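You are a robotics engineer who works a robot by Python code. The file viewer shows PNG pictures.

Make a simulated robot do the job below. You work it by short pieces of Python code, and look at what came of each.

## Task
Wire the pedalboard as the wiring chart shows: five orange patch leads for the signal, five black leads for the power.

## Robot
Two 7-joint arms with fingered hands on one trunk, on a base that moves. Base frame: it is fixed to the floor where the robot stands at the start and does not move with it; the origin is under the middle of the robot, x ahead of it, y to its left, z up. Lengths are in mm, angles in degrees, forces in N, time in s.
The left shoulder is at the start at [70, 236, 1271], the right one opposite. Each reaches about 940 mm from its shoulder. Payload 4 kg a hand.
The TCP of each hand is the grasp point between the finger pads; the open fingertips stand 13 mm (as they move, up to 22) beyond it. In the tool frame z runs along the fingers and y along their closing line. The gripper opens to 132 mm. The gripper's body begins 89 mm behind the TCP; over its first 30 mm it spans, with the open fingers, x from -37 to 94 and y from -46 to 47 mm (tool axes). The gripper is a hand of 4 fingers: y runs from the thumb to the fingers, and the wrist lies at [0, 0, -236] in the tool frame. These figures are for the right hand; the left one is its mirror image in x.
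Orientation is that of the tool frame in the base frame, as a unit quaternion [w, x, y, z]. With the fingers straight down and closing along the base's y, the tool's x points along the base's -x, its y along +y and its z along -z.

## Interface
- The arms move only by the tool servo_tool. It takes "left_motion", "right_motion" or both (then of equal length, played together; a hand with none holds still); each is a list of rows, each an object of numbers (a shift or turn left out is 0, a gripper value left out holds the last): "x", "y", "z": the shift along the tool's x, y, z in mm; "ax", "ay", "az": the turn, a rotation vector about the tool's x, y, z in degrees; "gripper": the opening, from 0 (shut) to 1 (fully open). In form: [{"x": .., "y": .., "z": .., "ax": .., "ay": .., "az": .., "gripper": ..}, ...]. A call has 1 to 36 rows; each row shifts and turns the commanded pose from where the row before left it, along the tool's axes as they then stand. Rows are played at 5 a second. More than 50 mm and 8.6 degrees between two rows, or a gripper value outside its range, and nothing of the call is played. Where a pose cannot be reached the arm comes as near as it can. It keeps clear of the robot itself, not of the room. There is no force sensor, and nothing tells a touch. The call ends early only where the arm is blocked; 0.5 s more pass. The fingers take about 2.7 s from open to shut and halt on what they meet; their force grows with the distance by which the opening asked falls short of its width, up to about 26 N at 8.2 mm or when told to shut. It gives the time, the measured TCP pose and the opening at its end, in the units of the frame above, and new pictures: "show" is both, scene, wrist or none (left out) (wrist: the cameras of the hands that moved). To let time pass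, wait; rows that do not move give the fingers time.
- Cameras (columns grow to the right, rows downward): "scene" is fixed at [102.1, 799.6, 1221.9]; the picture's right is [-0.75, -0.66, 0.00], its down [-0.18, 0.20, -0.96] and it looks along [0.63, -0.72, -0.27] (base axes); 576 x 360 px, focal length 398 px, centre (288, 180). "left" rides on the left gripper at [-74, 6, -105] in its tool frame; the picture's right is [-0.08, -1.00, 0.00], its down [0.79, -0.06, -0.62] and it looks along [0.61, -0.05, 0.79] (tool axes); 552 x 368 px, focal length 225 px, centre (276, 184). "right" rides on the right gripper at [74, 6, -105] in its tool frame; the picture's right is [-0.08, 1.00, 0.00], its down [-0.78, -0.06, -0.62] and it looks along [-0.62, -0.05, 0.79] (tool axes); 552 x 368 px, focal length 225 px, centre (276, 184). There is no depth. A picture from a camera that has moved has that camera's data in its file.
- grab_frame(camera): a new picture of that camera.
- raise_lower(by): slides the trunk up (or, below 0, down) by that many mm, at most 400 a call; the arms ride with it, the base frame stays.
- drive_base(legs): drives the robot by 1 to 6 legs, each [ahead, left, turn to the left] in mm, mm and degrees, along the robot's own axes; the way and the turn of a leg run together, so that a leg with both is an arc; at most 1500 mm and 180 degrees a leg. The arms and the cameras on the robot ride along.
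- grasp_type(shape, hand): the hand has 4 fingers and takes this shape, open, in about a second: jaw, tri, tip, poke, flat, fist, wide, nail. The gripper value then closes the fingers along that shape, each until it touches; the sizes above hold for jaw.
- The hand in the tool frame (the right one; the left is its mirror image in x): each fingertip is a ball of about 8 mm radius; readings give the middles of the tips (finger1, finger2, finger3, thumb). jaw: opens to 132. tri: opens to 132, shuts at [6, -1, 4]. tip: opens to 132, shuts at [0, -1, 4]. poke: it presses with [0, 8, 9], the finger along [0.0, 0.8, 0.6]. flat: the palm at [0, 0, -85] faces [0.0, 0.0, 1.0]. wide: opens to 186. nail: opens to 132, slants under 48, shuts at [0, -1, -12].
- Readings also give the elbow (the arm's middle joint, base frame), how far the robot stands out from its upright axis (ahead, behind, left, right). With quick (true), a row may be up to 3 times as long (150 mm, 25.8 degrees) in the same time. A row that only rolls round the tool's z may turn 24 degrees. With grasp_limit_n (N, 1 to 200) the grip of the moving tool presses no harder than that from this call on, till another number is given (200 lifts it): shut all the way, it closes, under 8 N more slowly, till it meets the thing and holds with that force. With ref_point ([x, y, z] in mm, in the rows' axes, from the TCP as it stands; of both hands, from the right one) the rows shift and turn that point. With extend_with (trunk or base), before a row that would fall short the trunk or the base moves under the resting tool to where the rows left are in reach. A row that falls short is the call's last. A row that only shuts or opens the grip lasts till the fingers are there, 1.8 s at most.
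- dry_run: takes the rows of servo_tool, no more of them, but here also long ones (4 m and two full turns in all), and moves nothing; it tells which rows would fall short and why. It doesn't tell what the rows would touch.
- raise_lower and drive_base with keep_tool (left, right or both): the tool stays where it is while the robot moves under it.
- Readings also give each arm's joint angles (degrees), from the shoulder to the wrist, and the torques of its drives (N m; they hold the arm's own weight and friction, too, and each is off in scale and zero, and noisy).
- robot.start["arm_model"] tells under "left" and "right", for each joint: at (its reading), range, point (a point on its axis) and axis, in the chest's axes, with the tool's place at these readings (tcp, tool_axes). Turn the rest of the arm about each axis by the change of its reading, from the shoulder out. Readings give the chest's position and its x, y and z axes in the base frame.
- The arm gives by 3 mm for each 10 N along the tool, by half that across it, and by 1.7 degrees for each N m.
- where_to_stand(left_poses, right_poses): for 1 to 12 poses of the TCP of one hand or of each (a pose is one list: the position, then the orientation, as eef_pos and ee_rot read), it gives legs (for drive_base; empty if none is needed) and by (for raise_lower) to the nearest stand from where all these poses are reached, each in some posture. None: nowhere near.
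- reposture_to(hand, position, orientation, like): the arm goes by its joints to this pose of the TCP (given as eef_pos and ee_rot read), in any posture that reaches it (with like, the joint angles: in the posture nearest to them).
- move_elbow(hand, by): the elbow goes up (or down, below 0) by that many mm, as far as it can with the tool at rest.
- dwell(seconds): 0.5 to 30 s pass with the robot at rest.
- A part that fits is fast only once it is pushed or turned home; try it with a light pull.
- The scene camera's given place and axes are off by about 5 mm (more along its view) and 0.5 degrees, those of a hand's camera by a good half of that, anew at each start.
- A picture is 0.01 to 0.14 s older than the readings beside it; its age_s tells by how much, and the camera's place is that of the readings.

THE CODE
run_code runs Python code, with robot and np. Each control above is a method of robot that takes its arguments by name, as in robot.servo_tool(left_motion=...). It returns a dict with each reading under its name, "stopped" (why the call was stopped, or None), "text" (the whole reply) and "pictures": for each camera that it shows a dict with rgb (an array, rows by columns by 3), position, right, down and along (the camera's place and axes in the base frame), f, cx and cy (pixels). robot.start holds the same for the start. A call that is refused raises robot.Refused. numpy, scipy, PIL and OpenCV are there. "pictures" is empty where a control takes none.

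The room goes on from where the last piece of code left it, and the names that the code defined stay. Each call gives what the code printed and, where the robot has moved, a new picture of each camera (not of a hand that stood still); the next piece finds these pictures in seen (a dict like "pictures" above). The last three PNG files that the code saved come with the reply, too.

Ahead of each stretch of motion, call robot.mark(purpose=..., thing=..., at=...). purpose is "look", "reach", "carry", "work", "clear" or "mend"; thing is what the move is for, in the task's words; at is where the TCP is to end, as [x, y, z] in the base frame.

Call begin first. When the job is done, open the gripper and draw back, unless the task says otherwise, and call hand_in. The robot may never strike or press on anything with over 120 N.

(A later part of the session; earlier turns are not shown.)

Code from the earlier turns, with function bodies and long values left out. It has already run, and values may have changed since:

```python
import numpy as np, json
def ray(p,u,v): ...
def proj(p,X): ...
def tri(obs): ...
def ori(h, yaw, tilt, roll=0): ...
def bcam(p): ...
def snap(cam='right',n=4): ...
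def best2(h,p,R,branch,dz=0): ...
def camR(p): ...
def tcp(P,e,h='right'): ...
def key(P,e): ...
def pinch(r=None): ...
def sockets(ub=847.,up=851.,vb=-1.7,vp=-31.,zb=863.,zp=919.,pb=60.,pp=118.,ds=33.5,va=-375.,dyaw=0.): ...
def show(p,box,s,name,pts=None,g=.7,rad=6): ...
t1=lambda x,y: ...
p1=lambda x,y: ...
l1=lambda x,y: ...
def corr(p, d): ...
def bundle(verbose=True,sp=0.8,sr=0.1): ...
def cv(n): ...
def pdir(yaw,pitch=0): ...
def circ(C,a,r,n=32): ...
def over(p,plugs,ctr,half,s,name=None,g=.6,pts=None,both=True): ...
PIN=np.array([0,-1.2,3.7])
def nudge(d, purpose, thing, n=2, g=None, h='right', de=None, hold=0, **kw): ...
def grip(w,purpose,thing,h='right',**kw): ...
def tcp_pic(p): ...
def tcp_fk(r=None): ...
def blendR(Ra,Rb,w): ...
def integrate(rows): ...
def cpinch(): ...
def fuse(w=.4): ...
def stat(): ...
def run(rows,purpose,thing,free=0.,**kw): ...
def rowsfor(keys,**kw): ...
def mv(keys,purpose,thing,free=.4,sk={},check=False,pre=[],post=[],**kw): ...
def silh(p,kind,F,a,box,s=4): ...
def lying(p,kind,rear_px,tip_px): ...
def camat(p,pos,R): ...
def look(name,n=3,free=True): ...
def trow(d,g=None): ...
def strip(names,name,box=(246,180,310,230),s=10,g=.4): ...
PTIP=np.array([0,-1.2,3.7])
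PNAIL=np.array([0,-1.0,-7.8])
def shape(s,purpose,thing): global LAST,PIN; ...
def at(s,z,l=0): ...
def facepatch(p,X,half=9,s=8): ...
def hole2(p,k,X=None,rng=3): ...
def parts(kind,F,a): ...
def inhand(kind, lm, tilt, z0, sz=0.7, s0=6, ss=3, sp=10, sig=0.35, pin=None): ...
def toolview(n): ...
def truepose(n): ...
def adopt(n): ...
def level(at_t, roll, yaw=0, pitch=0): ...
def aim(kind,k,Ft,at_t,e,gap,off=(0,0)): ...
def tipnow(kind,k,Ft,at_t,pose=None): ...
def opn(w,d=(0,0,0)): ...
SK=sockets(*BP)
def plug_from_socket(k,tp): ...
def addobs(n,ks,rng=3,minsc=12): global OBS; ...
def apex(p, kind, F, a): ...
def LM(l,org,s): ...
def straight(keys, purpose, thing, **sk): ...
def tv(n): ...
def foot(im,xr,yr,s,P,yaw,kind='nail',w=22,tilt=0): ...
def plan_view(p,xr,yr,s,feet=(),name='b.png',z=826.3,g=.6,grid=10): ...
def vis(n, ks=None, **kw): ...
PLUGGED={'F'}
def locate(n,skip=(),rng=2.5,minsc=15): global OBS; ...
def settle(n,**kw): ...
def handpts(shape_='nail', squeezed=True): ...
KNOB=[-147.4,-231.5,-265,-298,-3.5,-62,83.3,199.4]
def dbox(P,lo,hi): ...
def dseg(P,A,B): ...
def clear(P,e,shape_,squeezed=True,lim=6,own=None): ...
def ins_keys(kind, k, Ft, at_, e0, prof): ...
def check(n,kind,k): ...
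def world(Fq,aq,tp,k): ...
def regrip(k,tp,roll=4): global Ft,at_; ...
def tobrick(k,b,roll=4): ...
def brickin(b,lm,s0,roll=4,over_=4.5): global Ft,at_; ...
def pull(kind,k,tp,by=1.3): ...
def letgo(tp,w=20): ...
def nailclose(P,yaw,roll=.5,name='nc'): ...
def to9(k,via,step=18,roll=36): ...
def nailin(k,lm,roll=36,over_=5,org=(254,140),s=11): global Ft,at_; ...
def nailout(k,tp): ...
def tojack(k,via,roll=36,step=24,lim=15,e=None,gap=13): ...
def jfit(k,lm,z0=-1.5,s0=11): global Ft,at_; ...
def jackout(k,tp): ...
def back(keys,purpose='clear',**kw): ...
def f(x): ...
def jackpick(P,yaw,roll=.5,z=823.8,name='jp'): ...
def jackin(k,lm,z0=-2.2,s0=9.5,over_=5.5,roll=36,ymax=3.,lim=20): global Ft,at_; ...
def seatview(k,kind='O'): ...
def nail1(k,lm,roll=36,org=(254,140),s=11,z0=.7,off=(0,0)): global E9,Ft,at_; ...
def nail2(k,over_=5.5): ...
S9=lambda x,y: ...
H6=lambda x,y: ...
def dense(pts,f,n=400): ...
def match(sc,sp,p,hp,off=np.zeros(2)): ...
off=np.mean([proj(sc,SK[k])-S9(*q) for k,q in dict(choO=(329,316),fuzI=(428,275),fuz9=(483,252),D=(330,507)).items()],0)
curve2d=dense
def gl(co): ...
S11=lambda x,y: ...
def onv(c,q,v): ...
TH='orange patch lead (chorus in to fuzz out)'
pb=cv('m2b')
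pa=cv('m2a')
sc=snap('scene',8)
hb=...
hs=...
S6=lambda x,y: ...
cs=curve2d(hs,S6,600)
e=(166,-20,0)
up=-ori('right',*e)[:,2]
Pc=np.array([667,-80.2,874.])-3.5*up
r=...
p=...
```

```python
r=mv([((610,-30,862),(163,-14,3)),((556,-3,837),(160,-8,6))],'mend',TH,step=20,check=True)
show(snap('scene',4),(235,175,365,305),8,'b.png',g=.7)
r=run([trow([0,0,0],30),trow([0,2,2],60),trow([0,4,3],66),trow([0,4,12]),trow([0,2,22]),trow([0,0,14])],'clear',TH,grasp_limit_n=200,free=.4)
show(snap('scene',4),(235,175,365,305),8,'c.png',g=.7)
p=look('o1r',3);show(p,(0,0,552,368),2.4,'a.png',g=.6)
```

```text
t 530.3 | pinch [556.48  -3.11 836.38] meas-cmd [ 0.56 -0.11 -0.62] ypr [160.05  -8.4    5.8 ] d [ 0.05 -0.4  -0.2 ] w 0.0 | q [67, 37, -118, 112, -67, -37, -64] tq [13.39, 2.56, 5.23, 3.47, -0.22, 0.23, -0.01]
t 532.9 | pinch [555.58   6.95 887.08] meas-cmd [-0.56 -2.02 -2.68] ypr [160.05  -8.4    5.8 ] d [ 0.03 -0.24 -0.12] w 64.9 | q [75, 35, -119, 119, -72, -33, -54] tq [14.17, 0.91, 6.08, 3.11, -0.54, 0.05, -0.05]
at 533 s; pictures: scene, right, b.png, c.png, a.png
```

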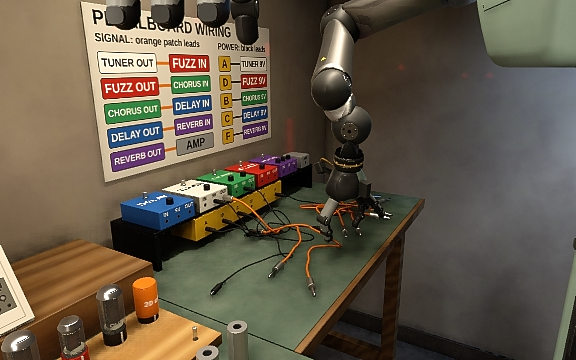

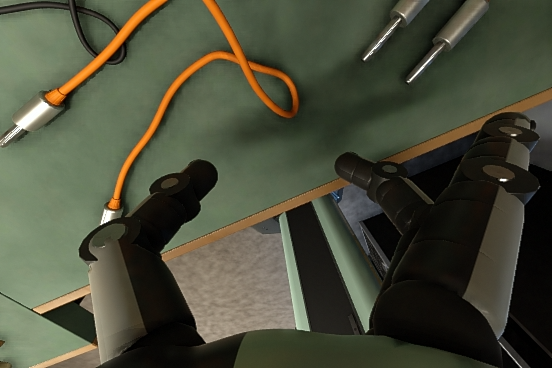

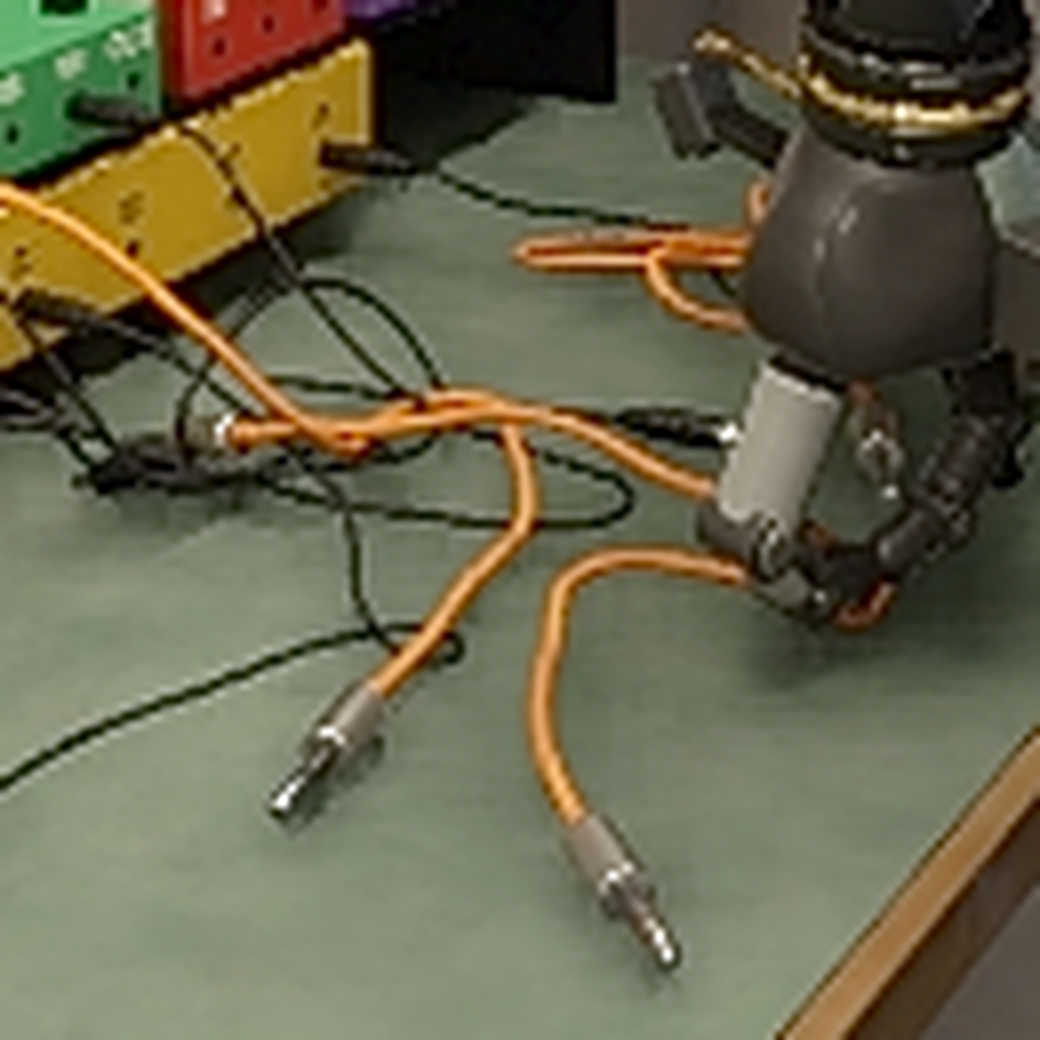

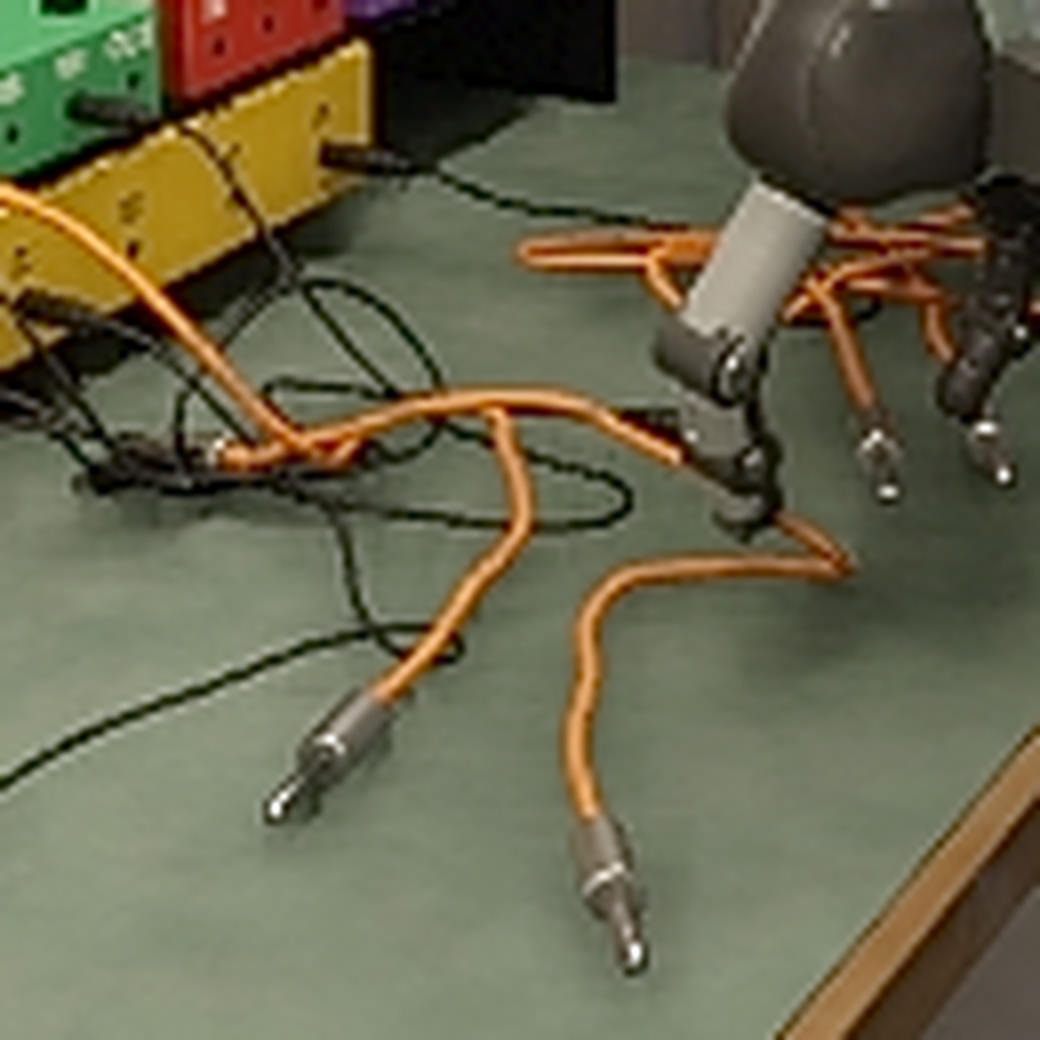

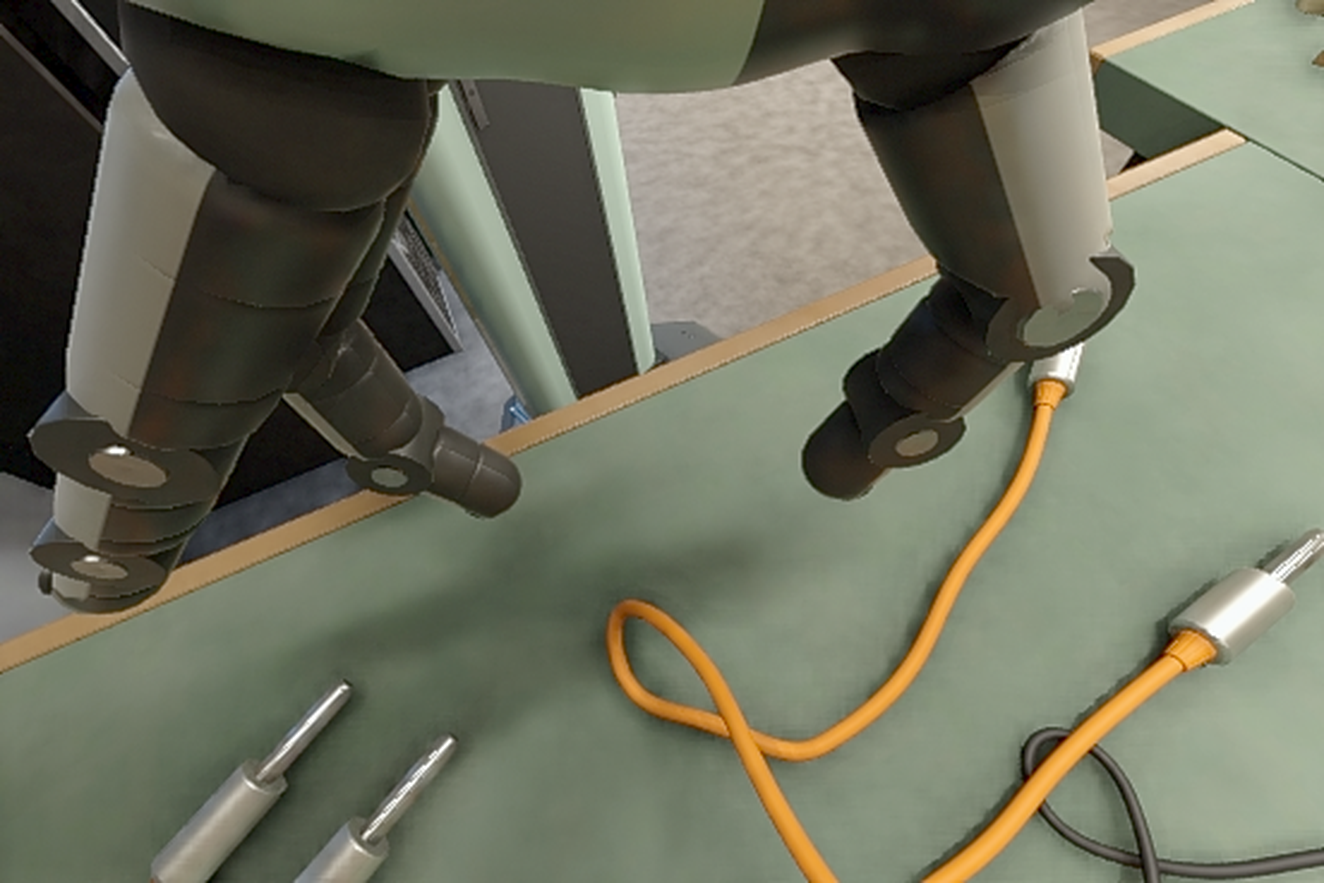

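```python
PLUGGED.discard('choI')
print(PTIP,PNAIL,KNOB)
sc=snap('scene',10);show(sc,(190,160,360,310),7.5,'a.png',g=.65)
```

```text
[ 0.  -1.2  3.7] [ 0.  -1.  -7.8] [-147.4, -231.5, -265, -298, -3.5, -62, 83.3, 199.4]
at 533 s; pictures: a.png
```

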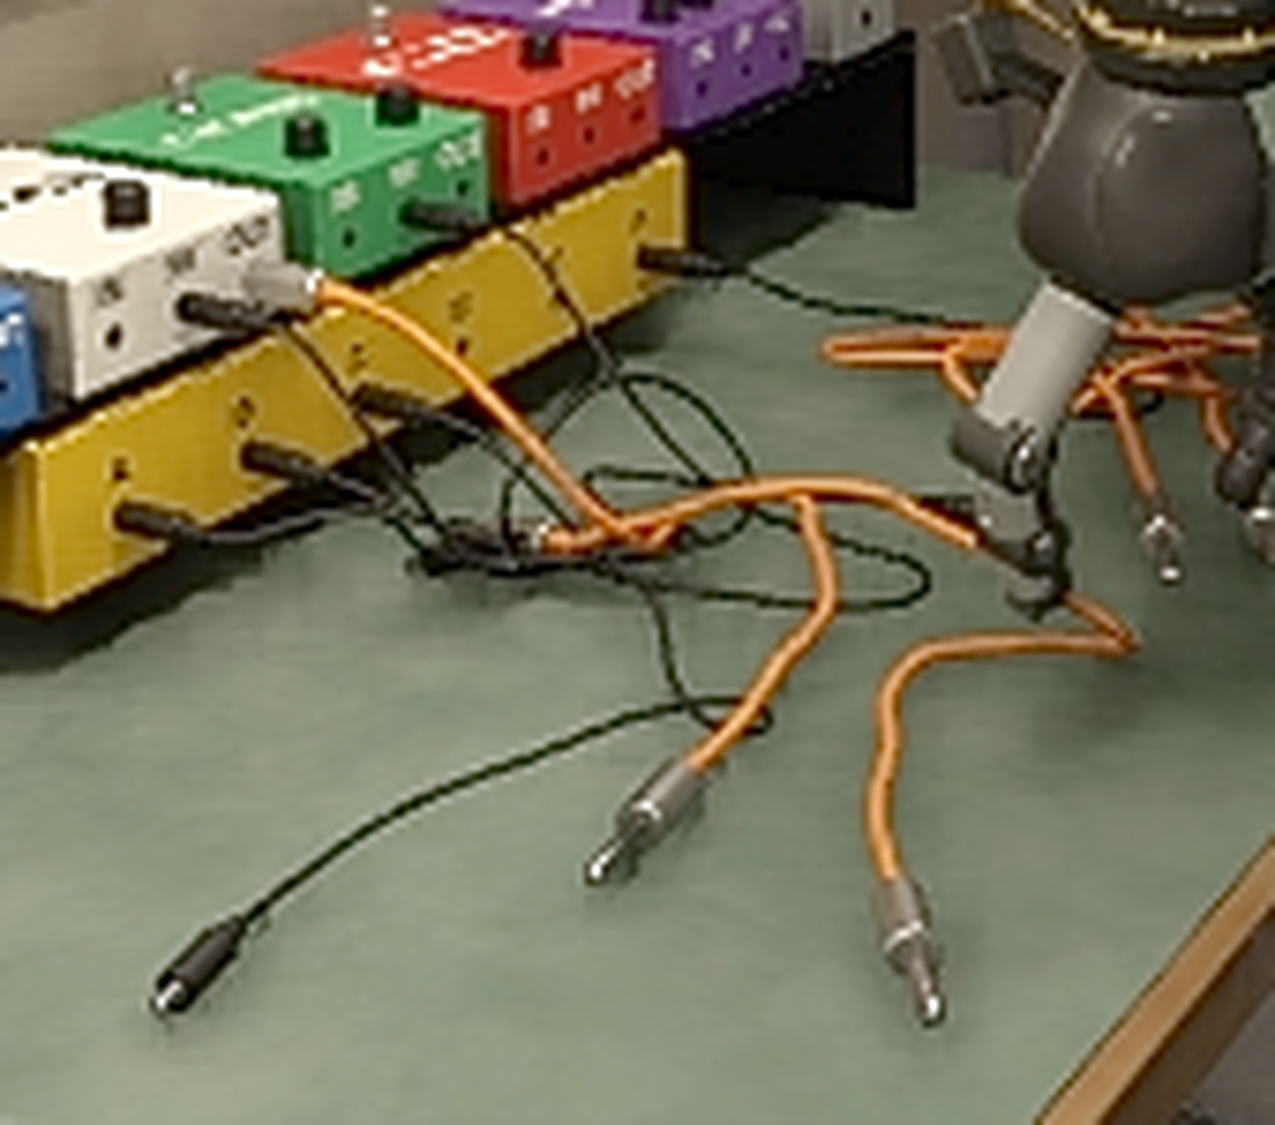

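```python
PIN0=PIN
PIN=PTIP
for t in (30,42,55):
  for rl in (0,15,25,35):
    print('tip',t,rl,end=' ');clear(SK['choI']+[-21,0,0],(2,t,rl),'tip',own='choI',lim=5)
PIN=PNAIL
for rl in (30,36,44,48,52,56):
    print('nail',rl,end=' ');clear(SK['choI']+[-20,0,0],(2,0,rl),'nail',own='choI',lim=5)
for d in (30,35,40,45):
    print('nail gap',d,end=' ');clear(SK['choI']+[-d,0,0],(0,0,36),'nail',own='choI',lim=5)
PIN=PIN0
```

```text
tip 30 0 clear: {'wingF/tun': -3.9, 'wingF/plug tun9': -0.7, 'thumb/plug cho9': 1.9}
tip 30 15 clear: {'thumb/plug cho9': -3.8, 'wingF/tun': -0.2, 'wingR/plug tun9': 4.6}
tip 30 25 clear: {'thumb/plug cho9': -8.4}
tip 30 35 clear: {'thumb/plug cho9': -11.2}
tip 42 0 clear: {'wingF/tun': -1.0, 'thumb/plug cho9': 1.7, 'wingF/plug tun9': 3.1}
tip 42 15 clear: {'thumb/plug cho9': -5.3, 'wingR/plug tun9': -0.0, 'wingF/tun': 4.5}
tip 42 25 clear: {'thumb/plug cho9': -9.5}
tip 42 35 clear: {'thumb/plug cho9': -10.0}
tip 55 0 clear: {'thumb/plug cho9': -0.6, 'wingF/tun': 2.9}
tip 55 15 clear: {'thumb/plug cho9': -6.4, 'wingR/plug tun9': -5.1}
tip 55 25 clear: {'thumb/plug cho9': -7.7}
tip 55 35 clear: {'thumb/plug cho9': -5.4}
nail 30 clear: {'thumb/plug cho9': -7.0, 'wingF/tun': -3.2, 'wingF/knob83': 4.7}
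nail 36 clear: {'thumb/plug cho9': -3.8, 'wingF/tun': 4.4}
nail 44 clear: {'thumb/plug cho9': 0.5, 'thumb/cho': 4.8}
nail 48 clear: {'thumb/plug cho9': 2.3, 'palm/cho': 2.6, 'palm/fuz': 3.5, 'thumb/cho': 4.5}
nail 52 clear: {'palm/fuz': -3.0, 'palm/cho': -0.5, 'thumb/plug cho9': 4.2, 'thumb/cho': 4.2}
nail 56 clear: {'palm/fuz': -7.5, 'palm/cho': -0.4, 'thumb/cho': 4.0}
nail gap 30 clear: {'thumb/plug cho9': -1.8}
nail gap 35 clear: {'thumb/plug cho9': -1.6}
nail gap 40 clear: {'thumb/plug cho9': 0.3}
nail gap 45 clear: {'thumb/plug cho9': 3.5}
at 533 s; pictures: none, as the robot has not moved
```

```python
TH='black power lead (D to fuzz 9V)'
r=mv([((610,-30,925),(163,-14,3)),((672,-72,925),(166,-22,1))],'reach',TH,step=28,g=24/132,check=True)
p=look('m2c',6);show(p,(0,0,552,368),2.6,'a.png',g=.55)
plan_view(tv('m2c'),(620,830),(-130,130),5.5,name='c.png',g=.5)
```

```text
t 535.1 | pinch [673.78 -72.6  926.21] meas-cmd [ 1.75 -0.61  1.21] ypr [165.97 -21.95   1.16] d [-0.03  0.05  0.16] w 23.1 | q [82, 55, -122, 121, -62, -45, -82] tq [12.96, 2.02, 6.24, 2.58, -0.18, -0.49, 0.05]
at 535 s; pictures: scene, right, a.png, c.png
```

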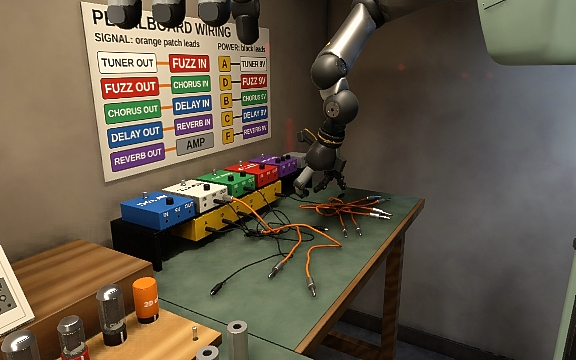

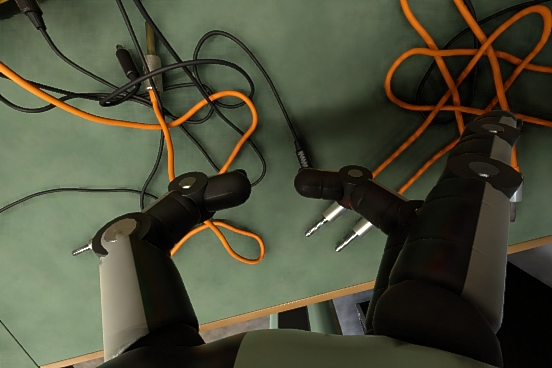

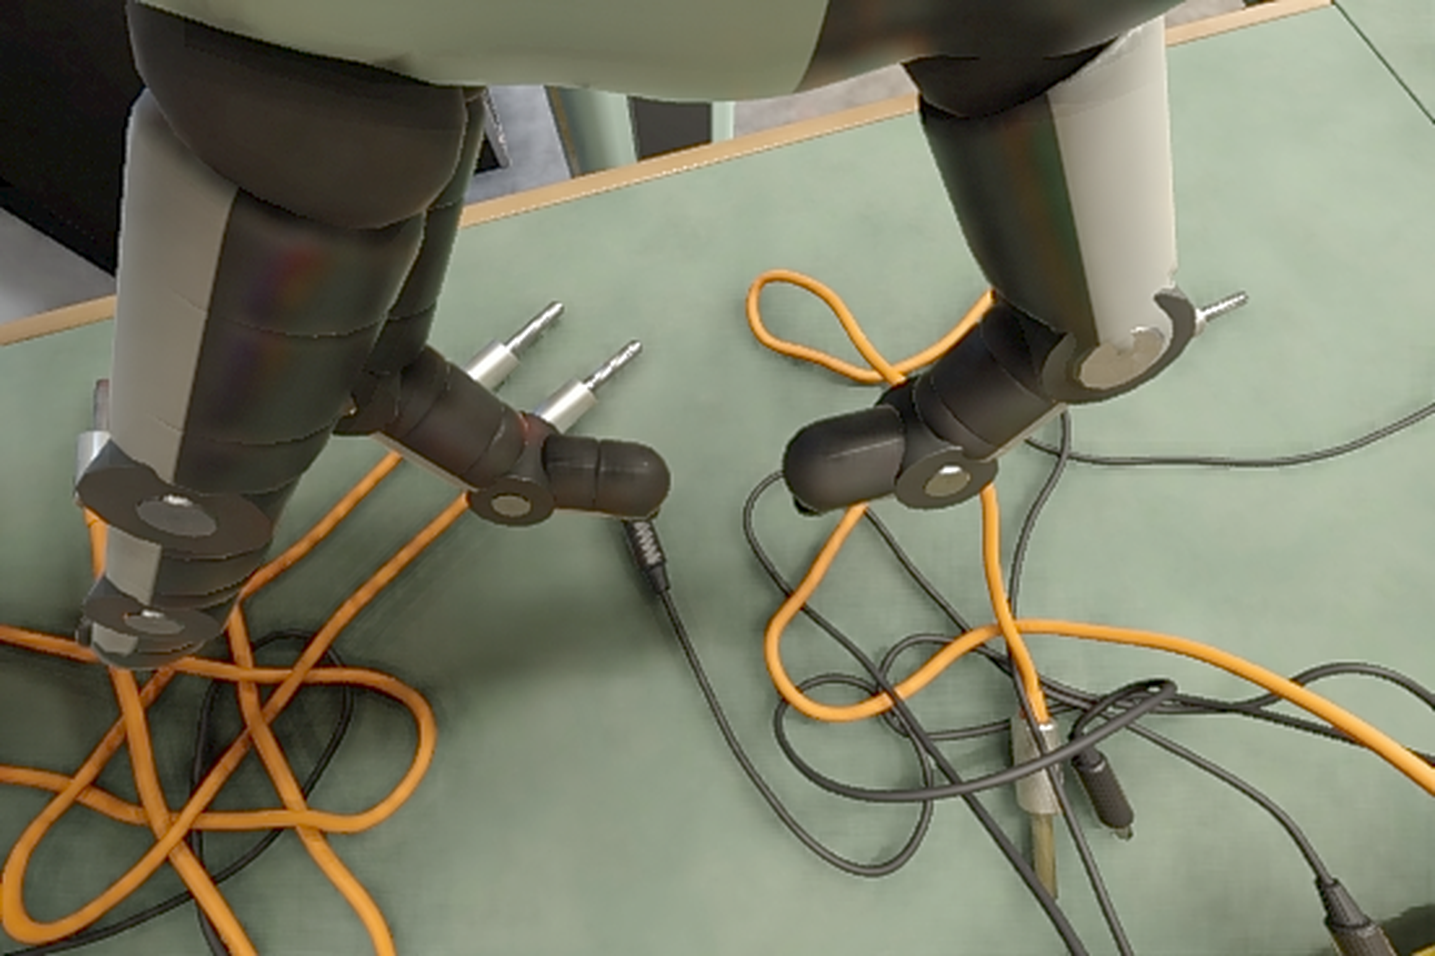

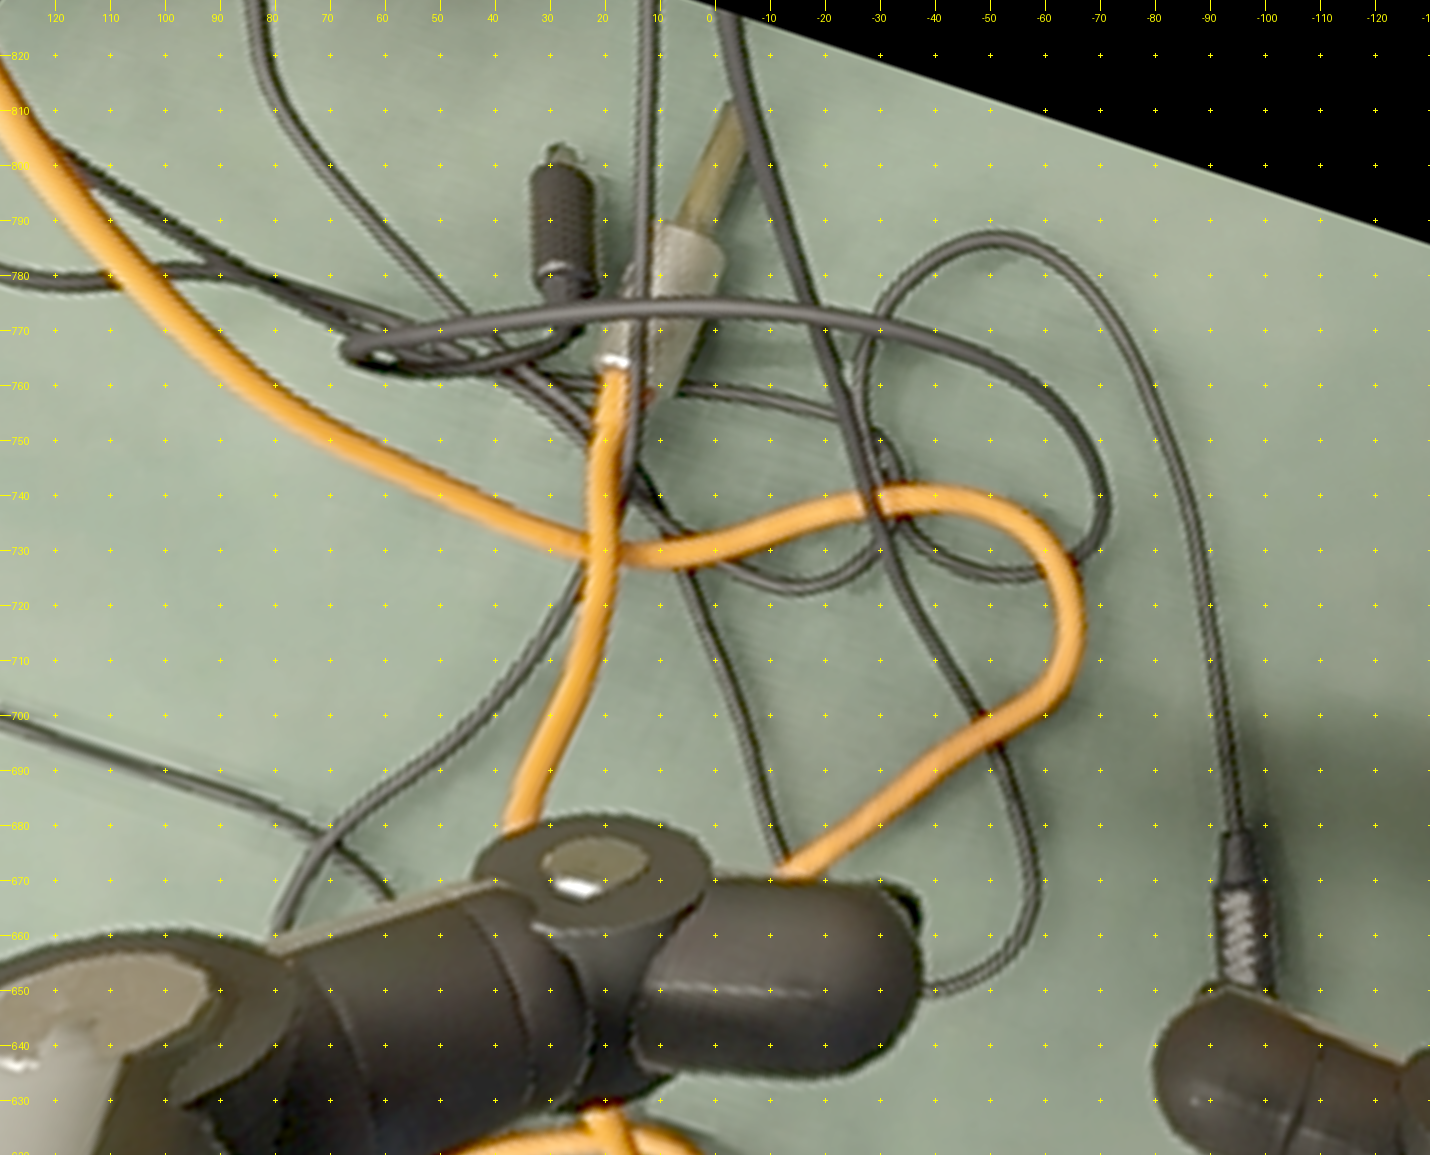

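```python
r=mv([((662,-94,870),(167,-4,.5)),((660.5,-97,842),(167,0,.5))],'reach',TH,step=24,g=20/132,check=True)
p=look('m2d',5)
plan_view(tv('m2d'),(590,710),(-230,-40),7,[((660.5,-97),167,'nail',20)],name='c.png',g=.5)
```

```text
t 537.1 | pinch [659.83 -98.64 842.49] meas-cmd [-0.66 -1.64  0.5 ] ypr [167.28  -0.01   0.57] d [ 0.28 -0.01  0.07] w 20.7 | q [76, 57, -123, 102, -47, -16, -105] tq [13.5, 3.43, 5.95, 1.16, -0.04, -0.02, 0.02]
at 537 s; pictures: scene, right, c.png
```

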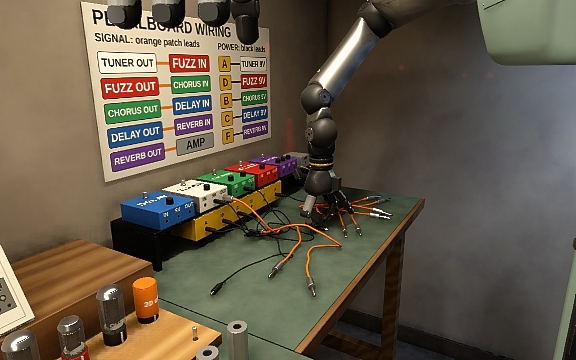

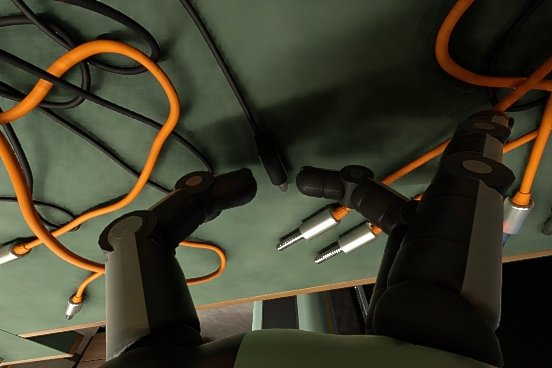

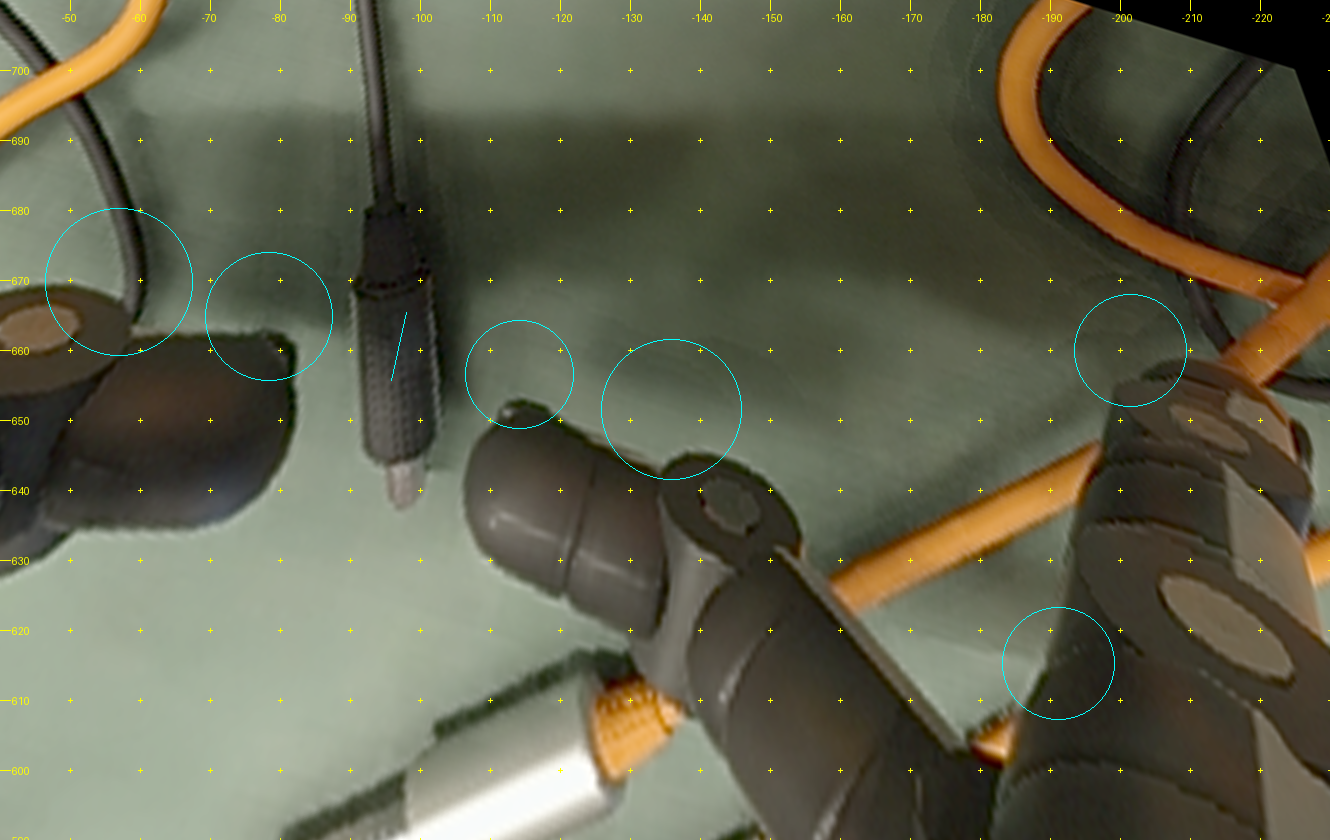

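```python
r=straight([((661.3,-96.6,833),(168,0,.5))],'reach',TH,grasp_limit_n=5)
ok=nailclose((661.3,-96.6),168,.5)
p=look('m2e',4);show(p,(240,130,320,230),10,'a.png',g=.4);print(ok)
```

```text
t 537.9 | pinch [660.84 -98.22 832.49] meas-cmd [-0.48 -1.63 -0.51] ypr [167.74   0.11   0.57] d [-0.26  0.11  0.07] w 20.6 | q [75, 56, -123, 101, -46, -16, -106] tq [14.29, 4.17, 6.02, 1.85, -0.11, -0.07, 0.05]
t 538.6 | pinch [659.92 -97.11 826.19] meas-cmd [-1.39 -0.53  1.39] ypr [167.74  -0.01   0.69] d [-0.26 -0.01  0.19] w 20.7 | q [74, 55, -123, 99, -45, -16, -106] tq [13.94, 3.39, 5.48, 1.89, -0.19, 0.03, 0.11]
t 540.1 | pinch [660.6  -98.86 827.39] meas-cmd [-0.71 -2.29  2.59] ypr [167.74  -0.01   0.8 ] d [-0.26 -0.01  0.3 ] w 5.6 | q [74, 55, -123, 100, -46, -16, -106] tq [13.77, 2.45, 6.27, 1.84, 0.71, 0.18, 0.07]
t 541.3 | pinch [660.94 -97.63 854.39] meas-cmd [-0.37 -1.04 -0.41] ypr [167.62  -0.01   0.57] d [-0.38 -0.01  0.07] w 5.6 | q [77, 58, -122, 104, -49, -16, -105] tq [13.6, 2.85, 6.27, 0.98, -0.17, 0.12, 0.03]
[[23.3, 91.8, -2.8], [-0.5, 8.9, -11.3], [-23.2, 91.2, -2.3], [0.1, -14.4, -12.1]]
True
at 541 s; pictures: scene, right, a.png
```

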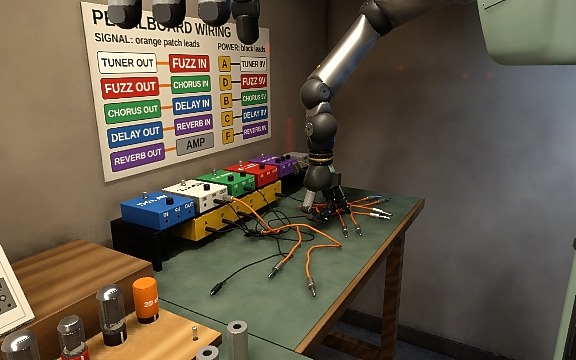

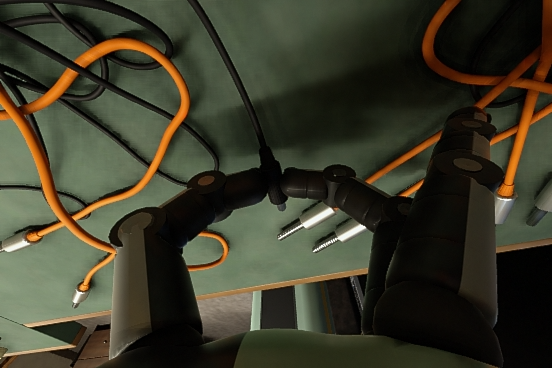

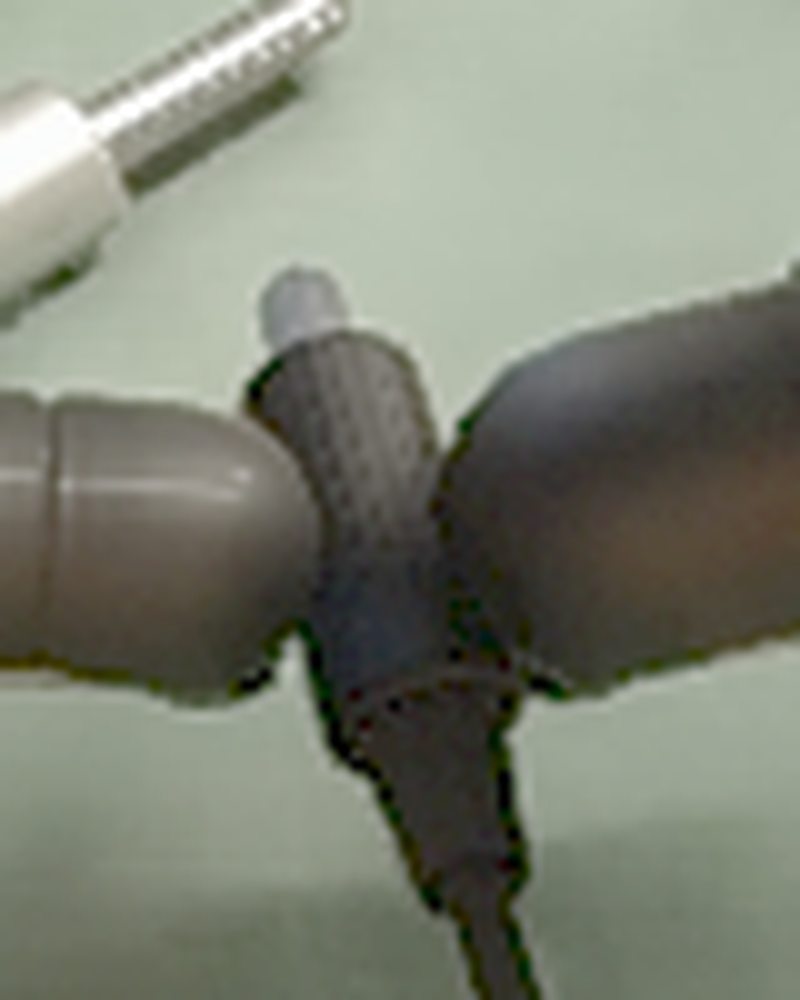

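```python
r=mv([((672,-170,900),(150,0,0)),((685,-300,985),(105,0,0))],'carry',TH,step=32,check=True,sk=dict(grasp_limit_n=9))
show(snap('scene',6),(200,110,370,280),6.5,'b.png',g=.65)
p=look('m2f',3);show(p,(0,0,552,368),2.4,'a.png',g=.55)
```

```text
t 545.1 | pinch [ 684.01 -299.28  984.49] meas-cmd [-1.06  0.74 -0.5 ] ypr [105.24   0.23   0.28] d [0.24 0.23 0.28] w 4.5 | q [88, 92, -110, 105, -69, -6, -72] tq [6.79, 1.42, 7.77, 0.12, -0.09, -0.07, 0.03]
at 545 s; pictures: scene, right, b.png, a.png
```

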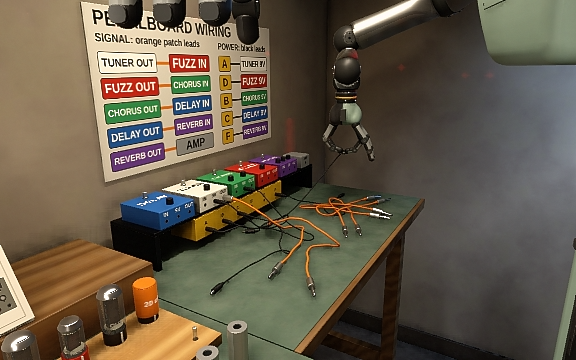

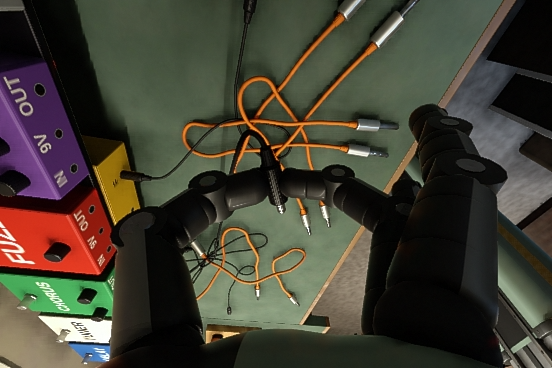

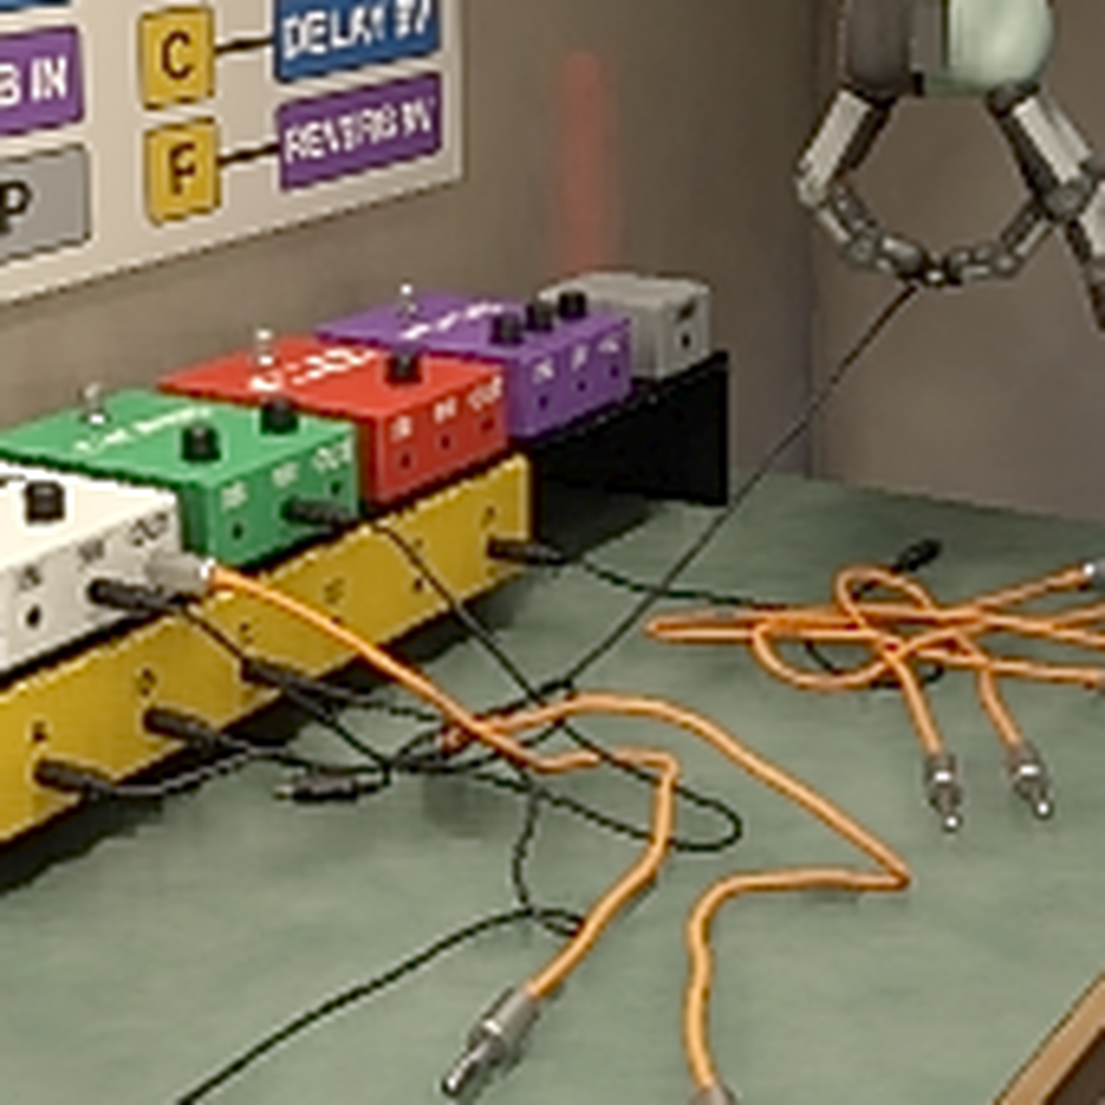

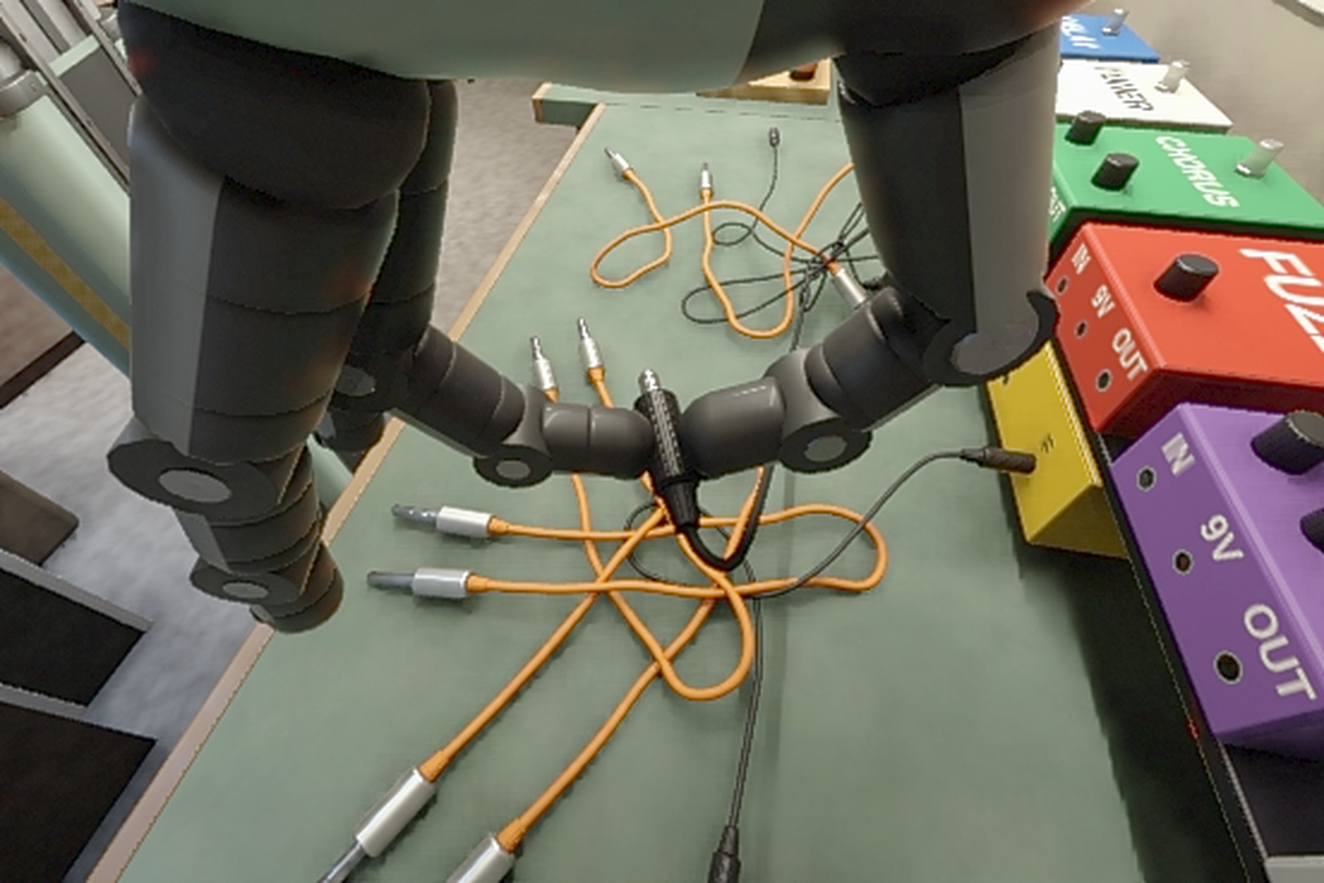

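```python
show(snap('scene',16),(215,190,315,255),14,'b.png',g=.6)
p=look('m2f',12);show(p,(280,60,385,160),12,'a.png',g=.55)
```

```text
at 545 s; pictures: b.png, a.png
```

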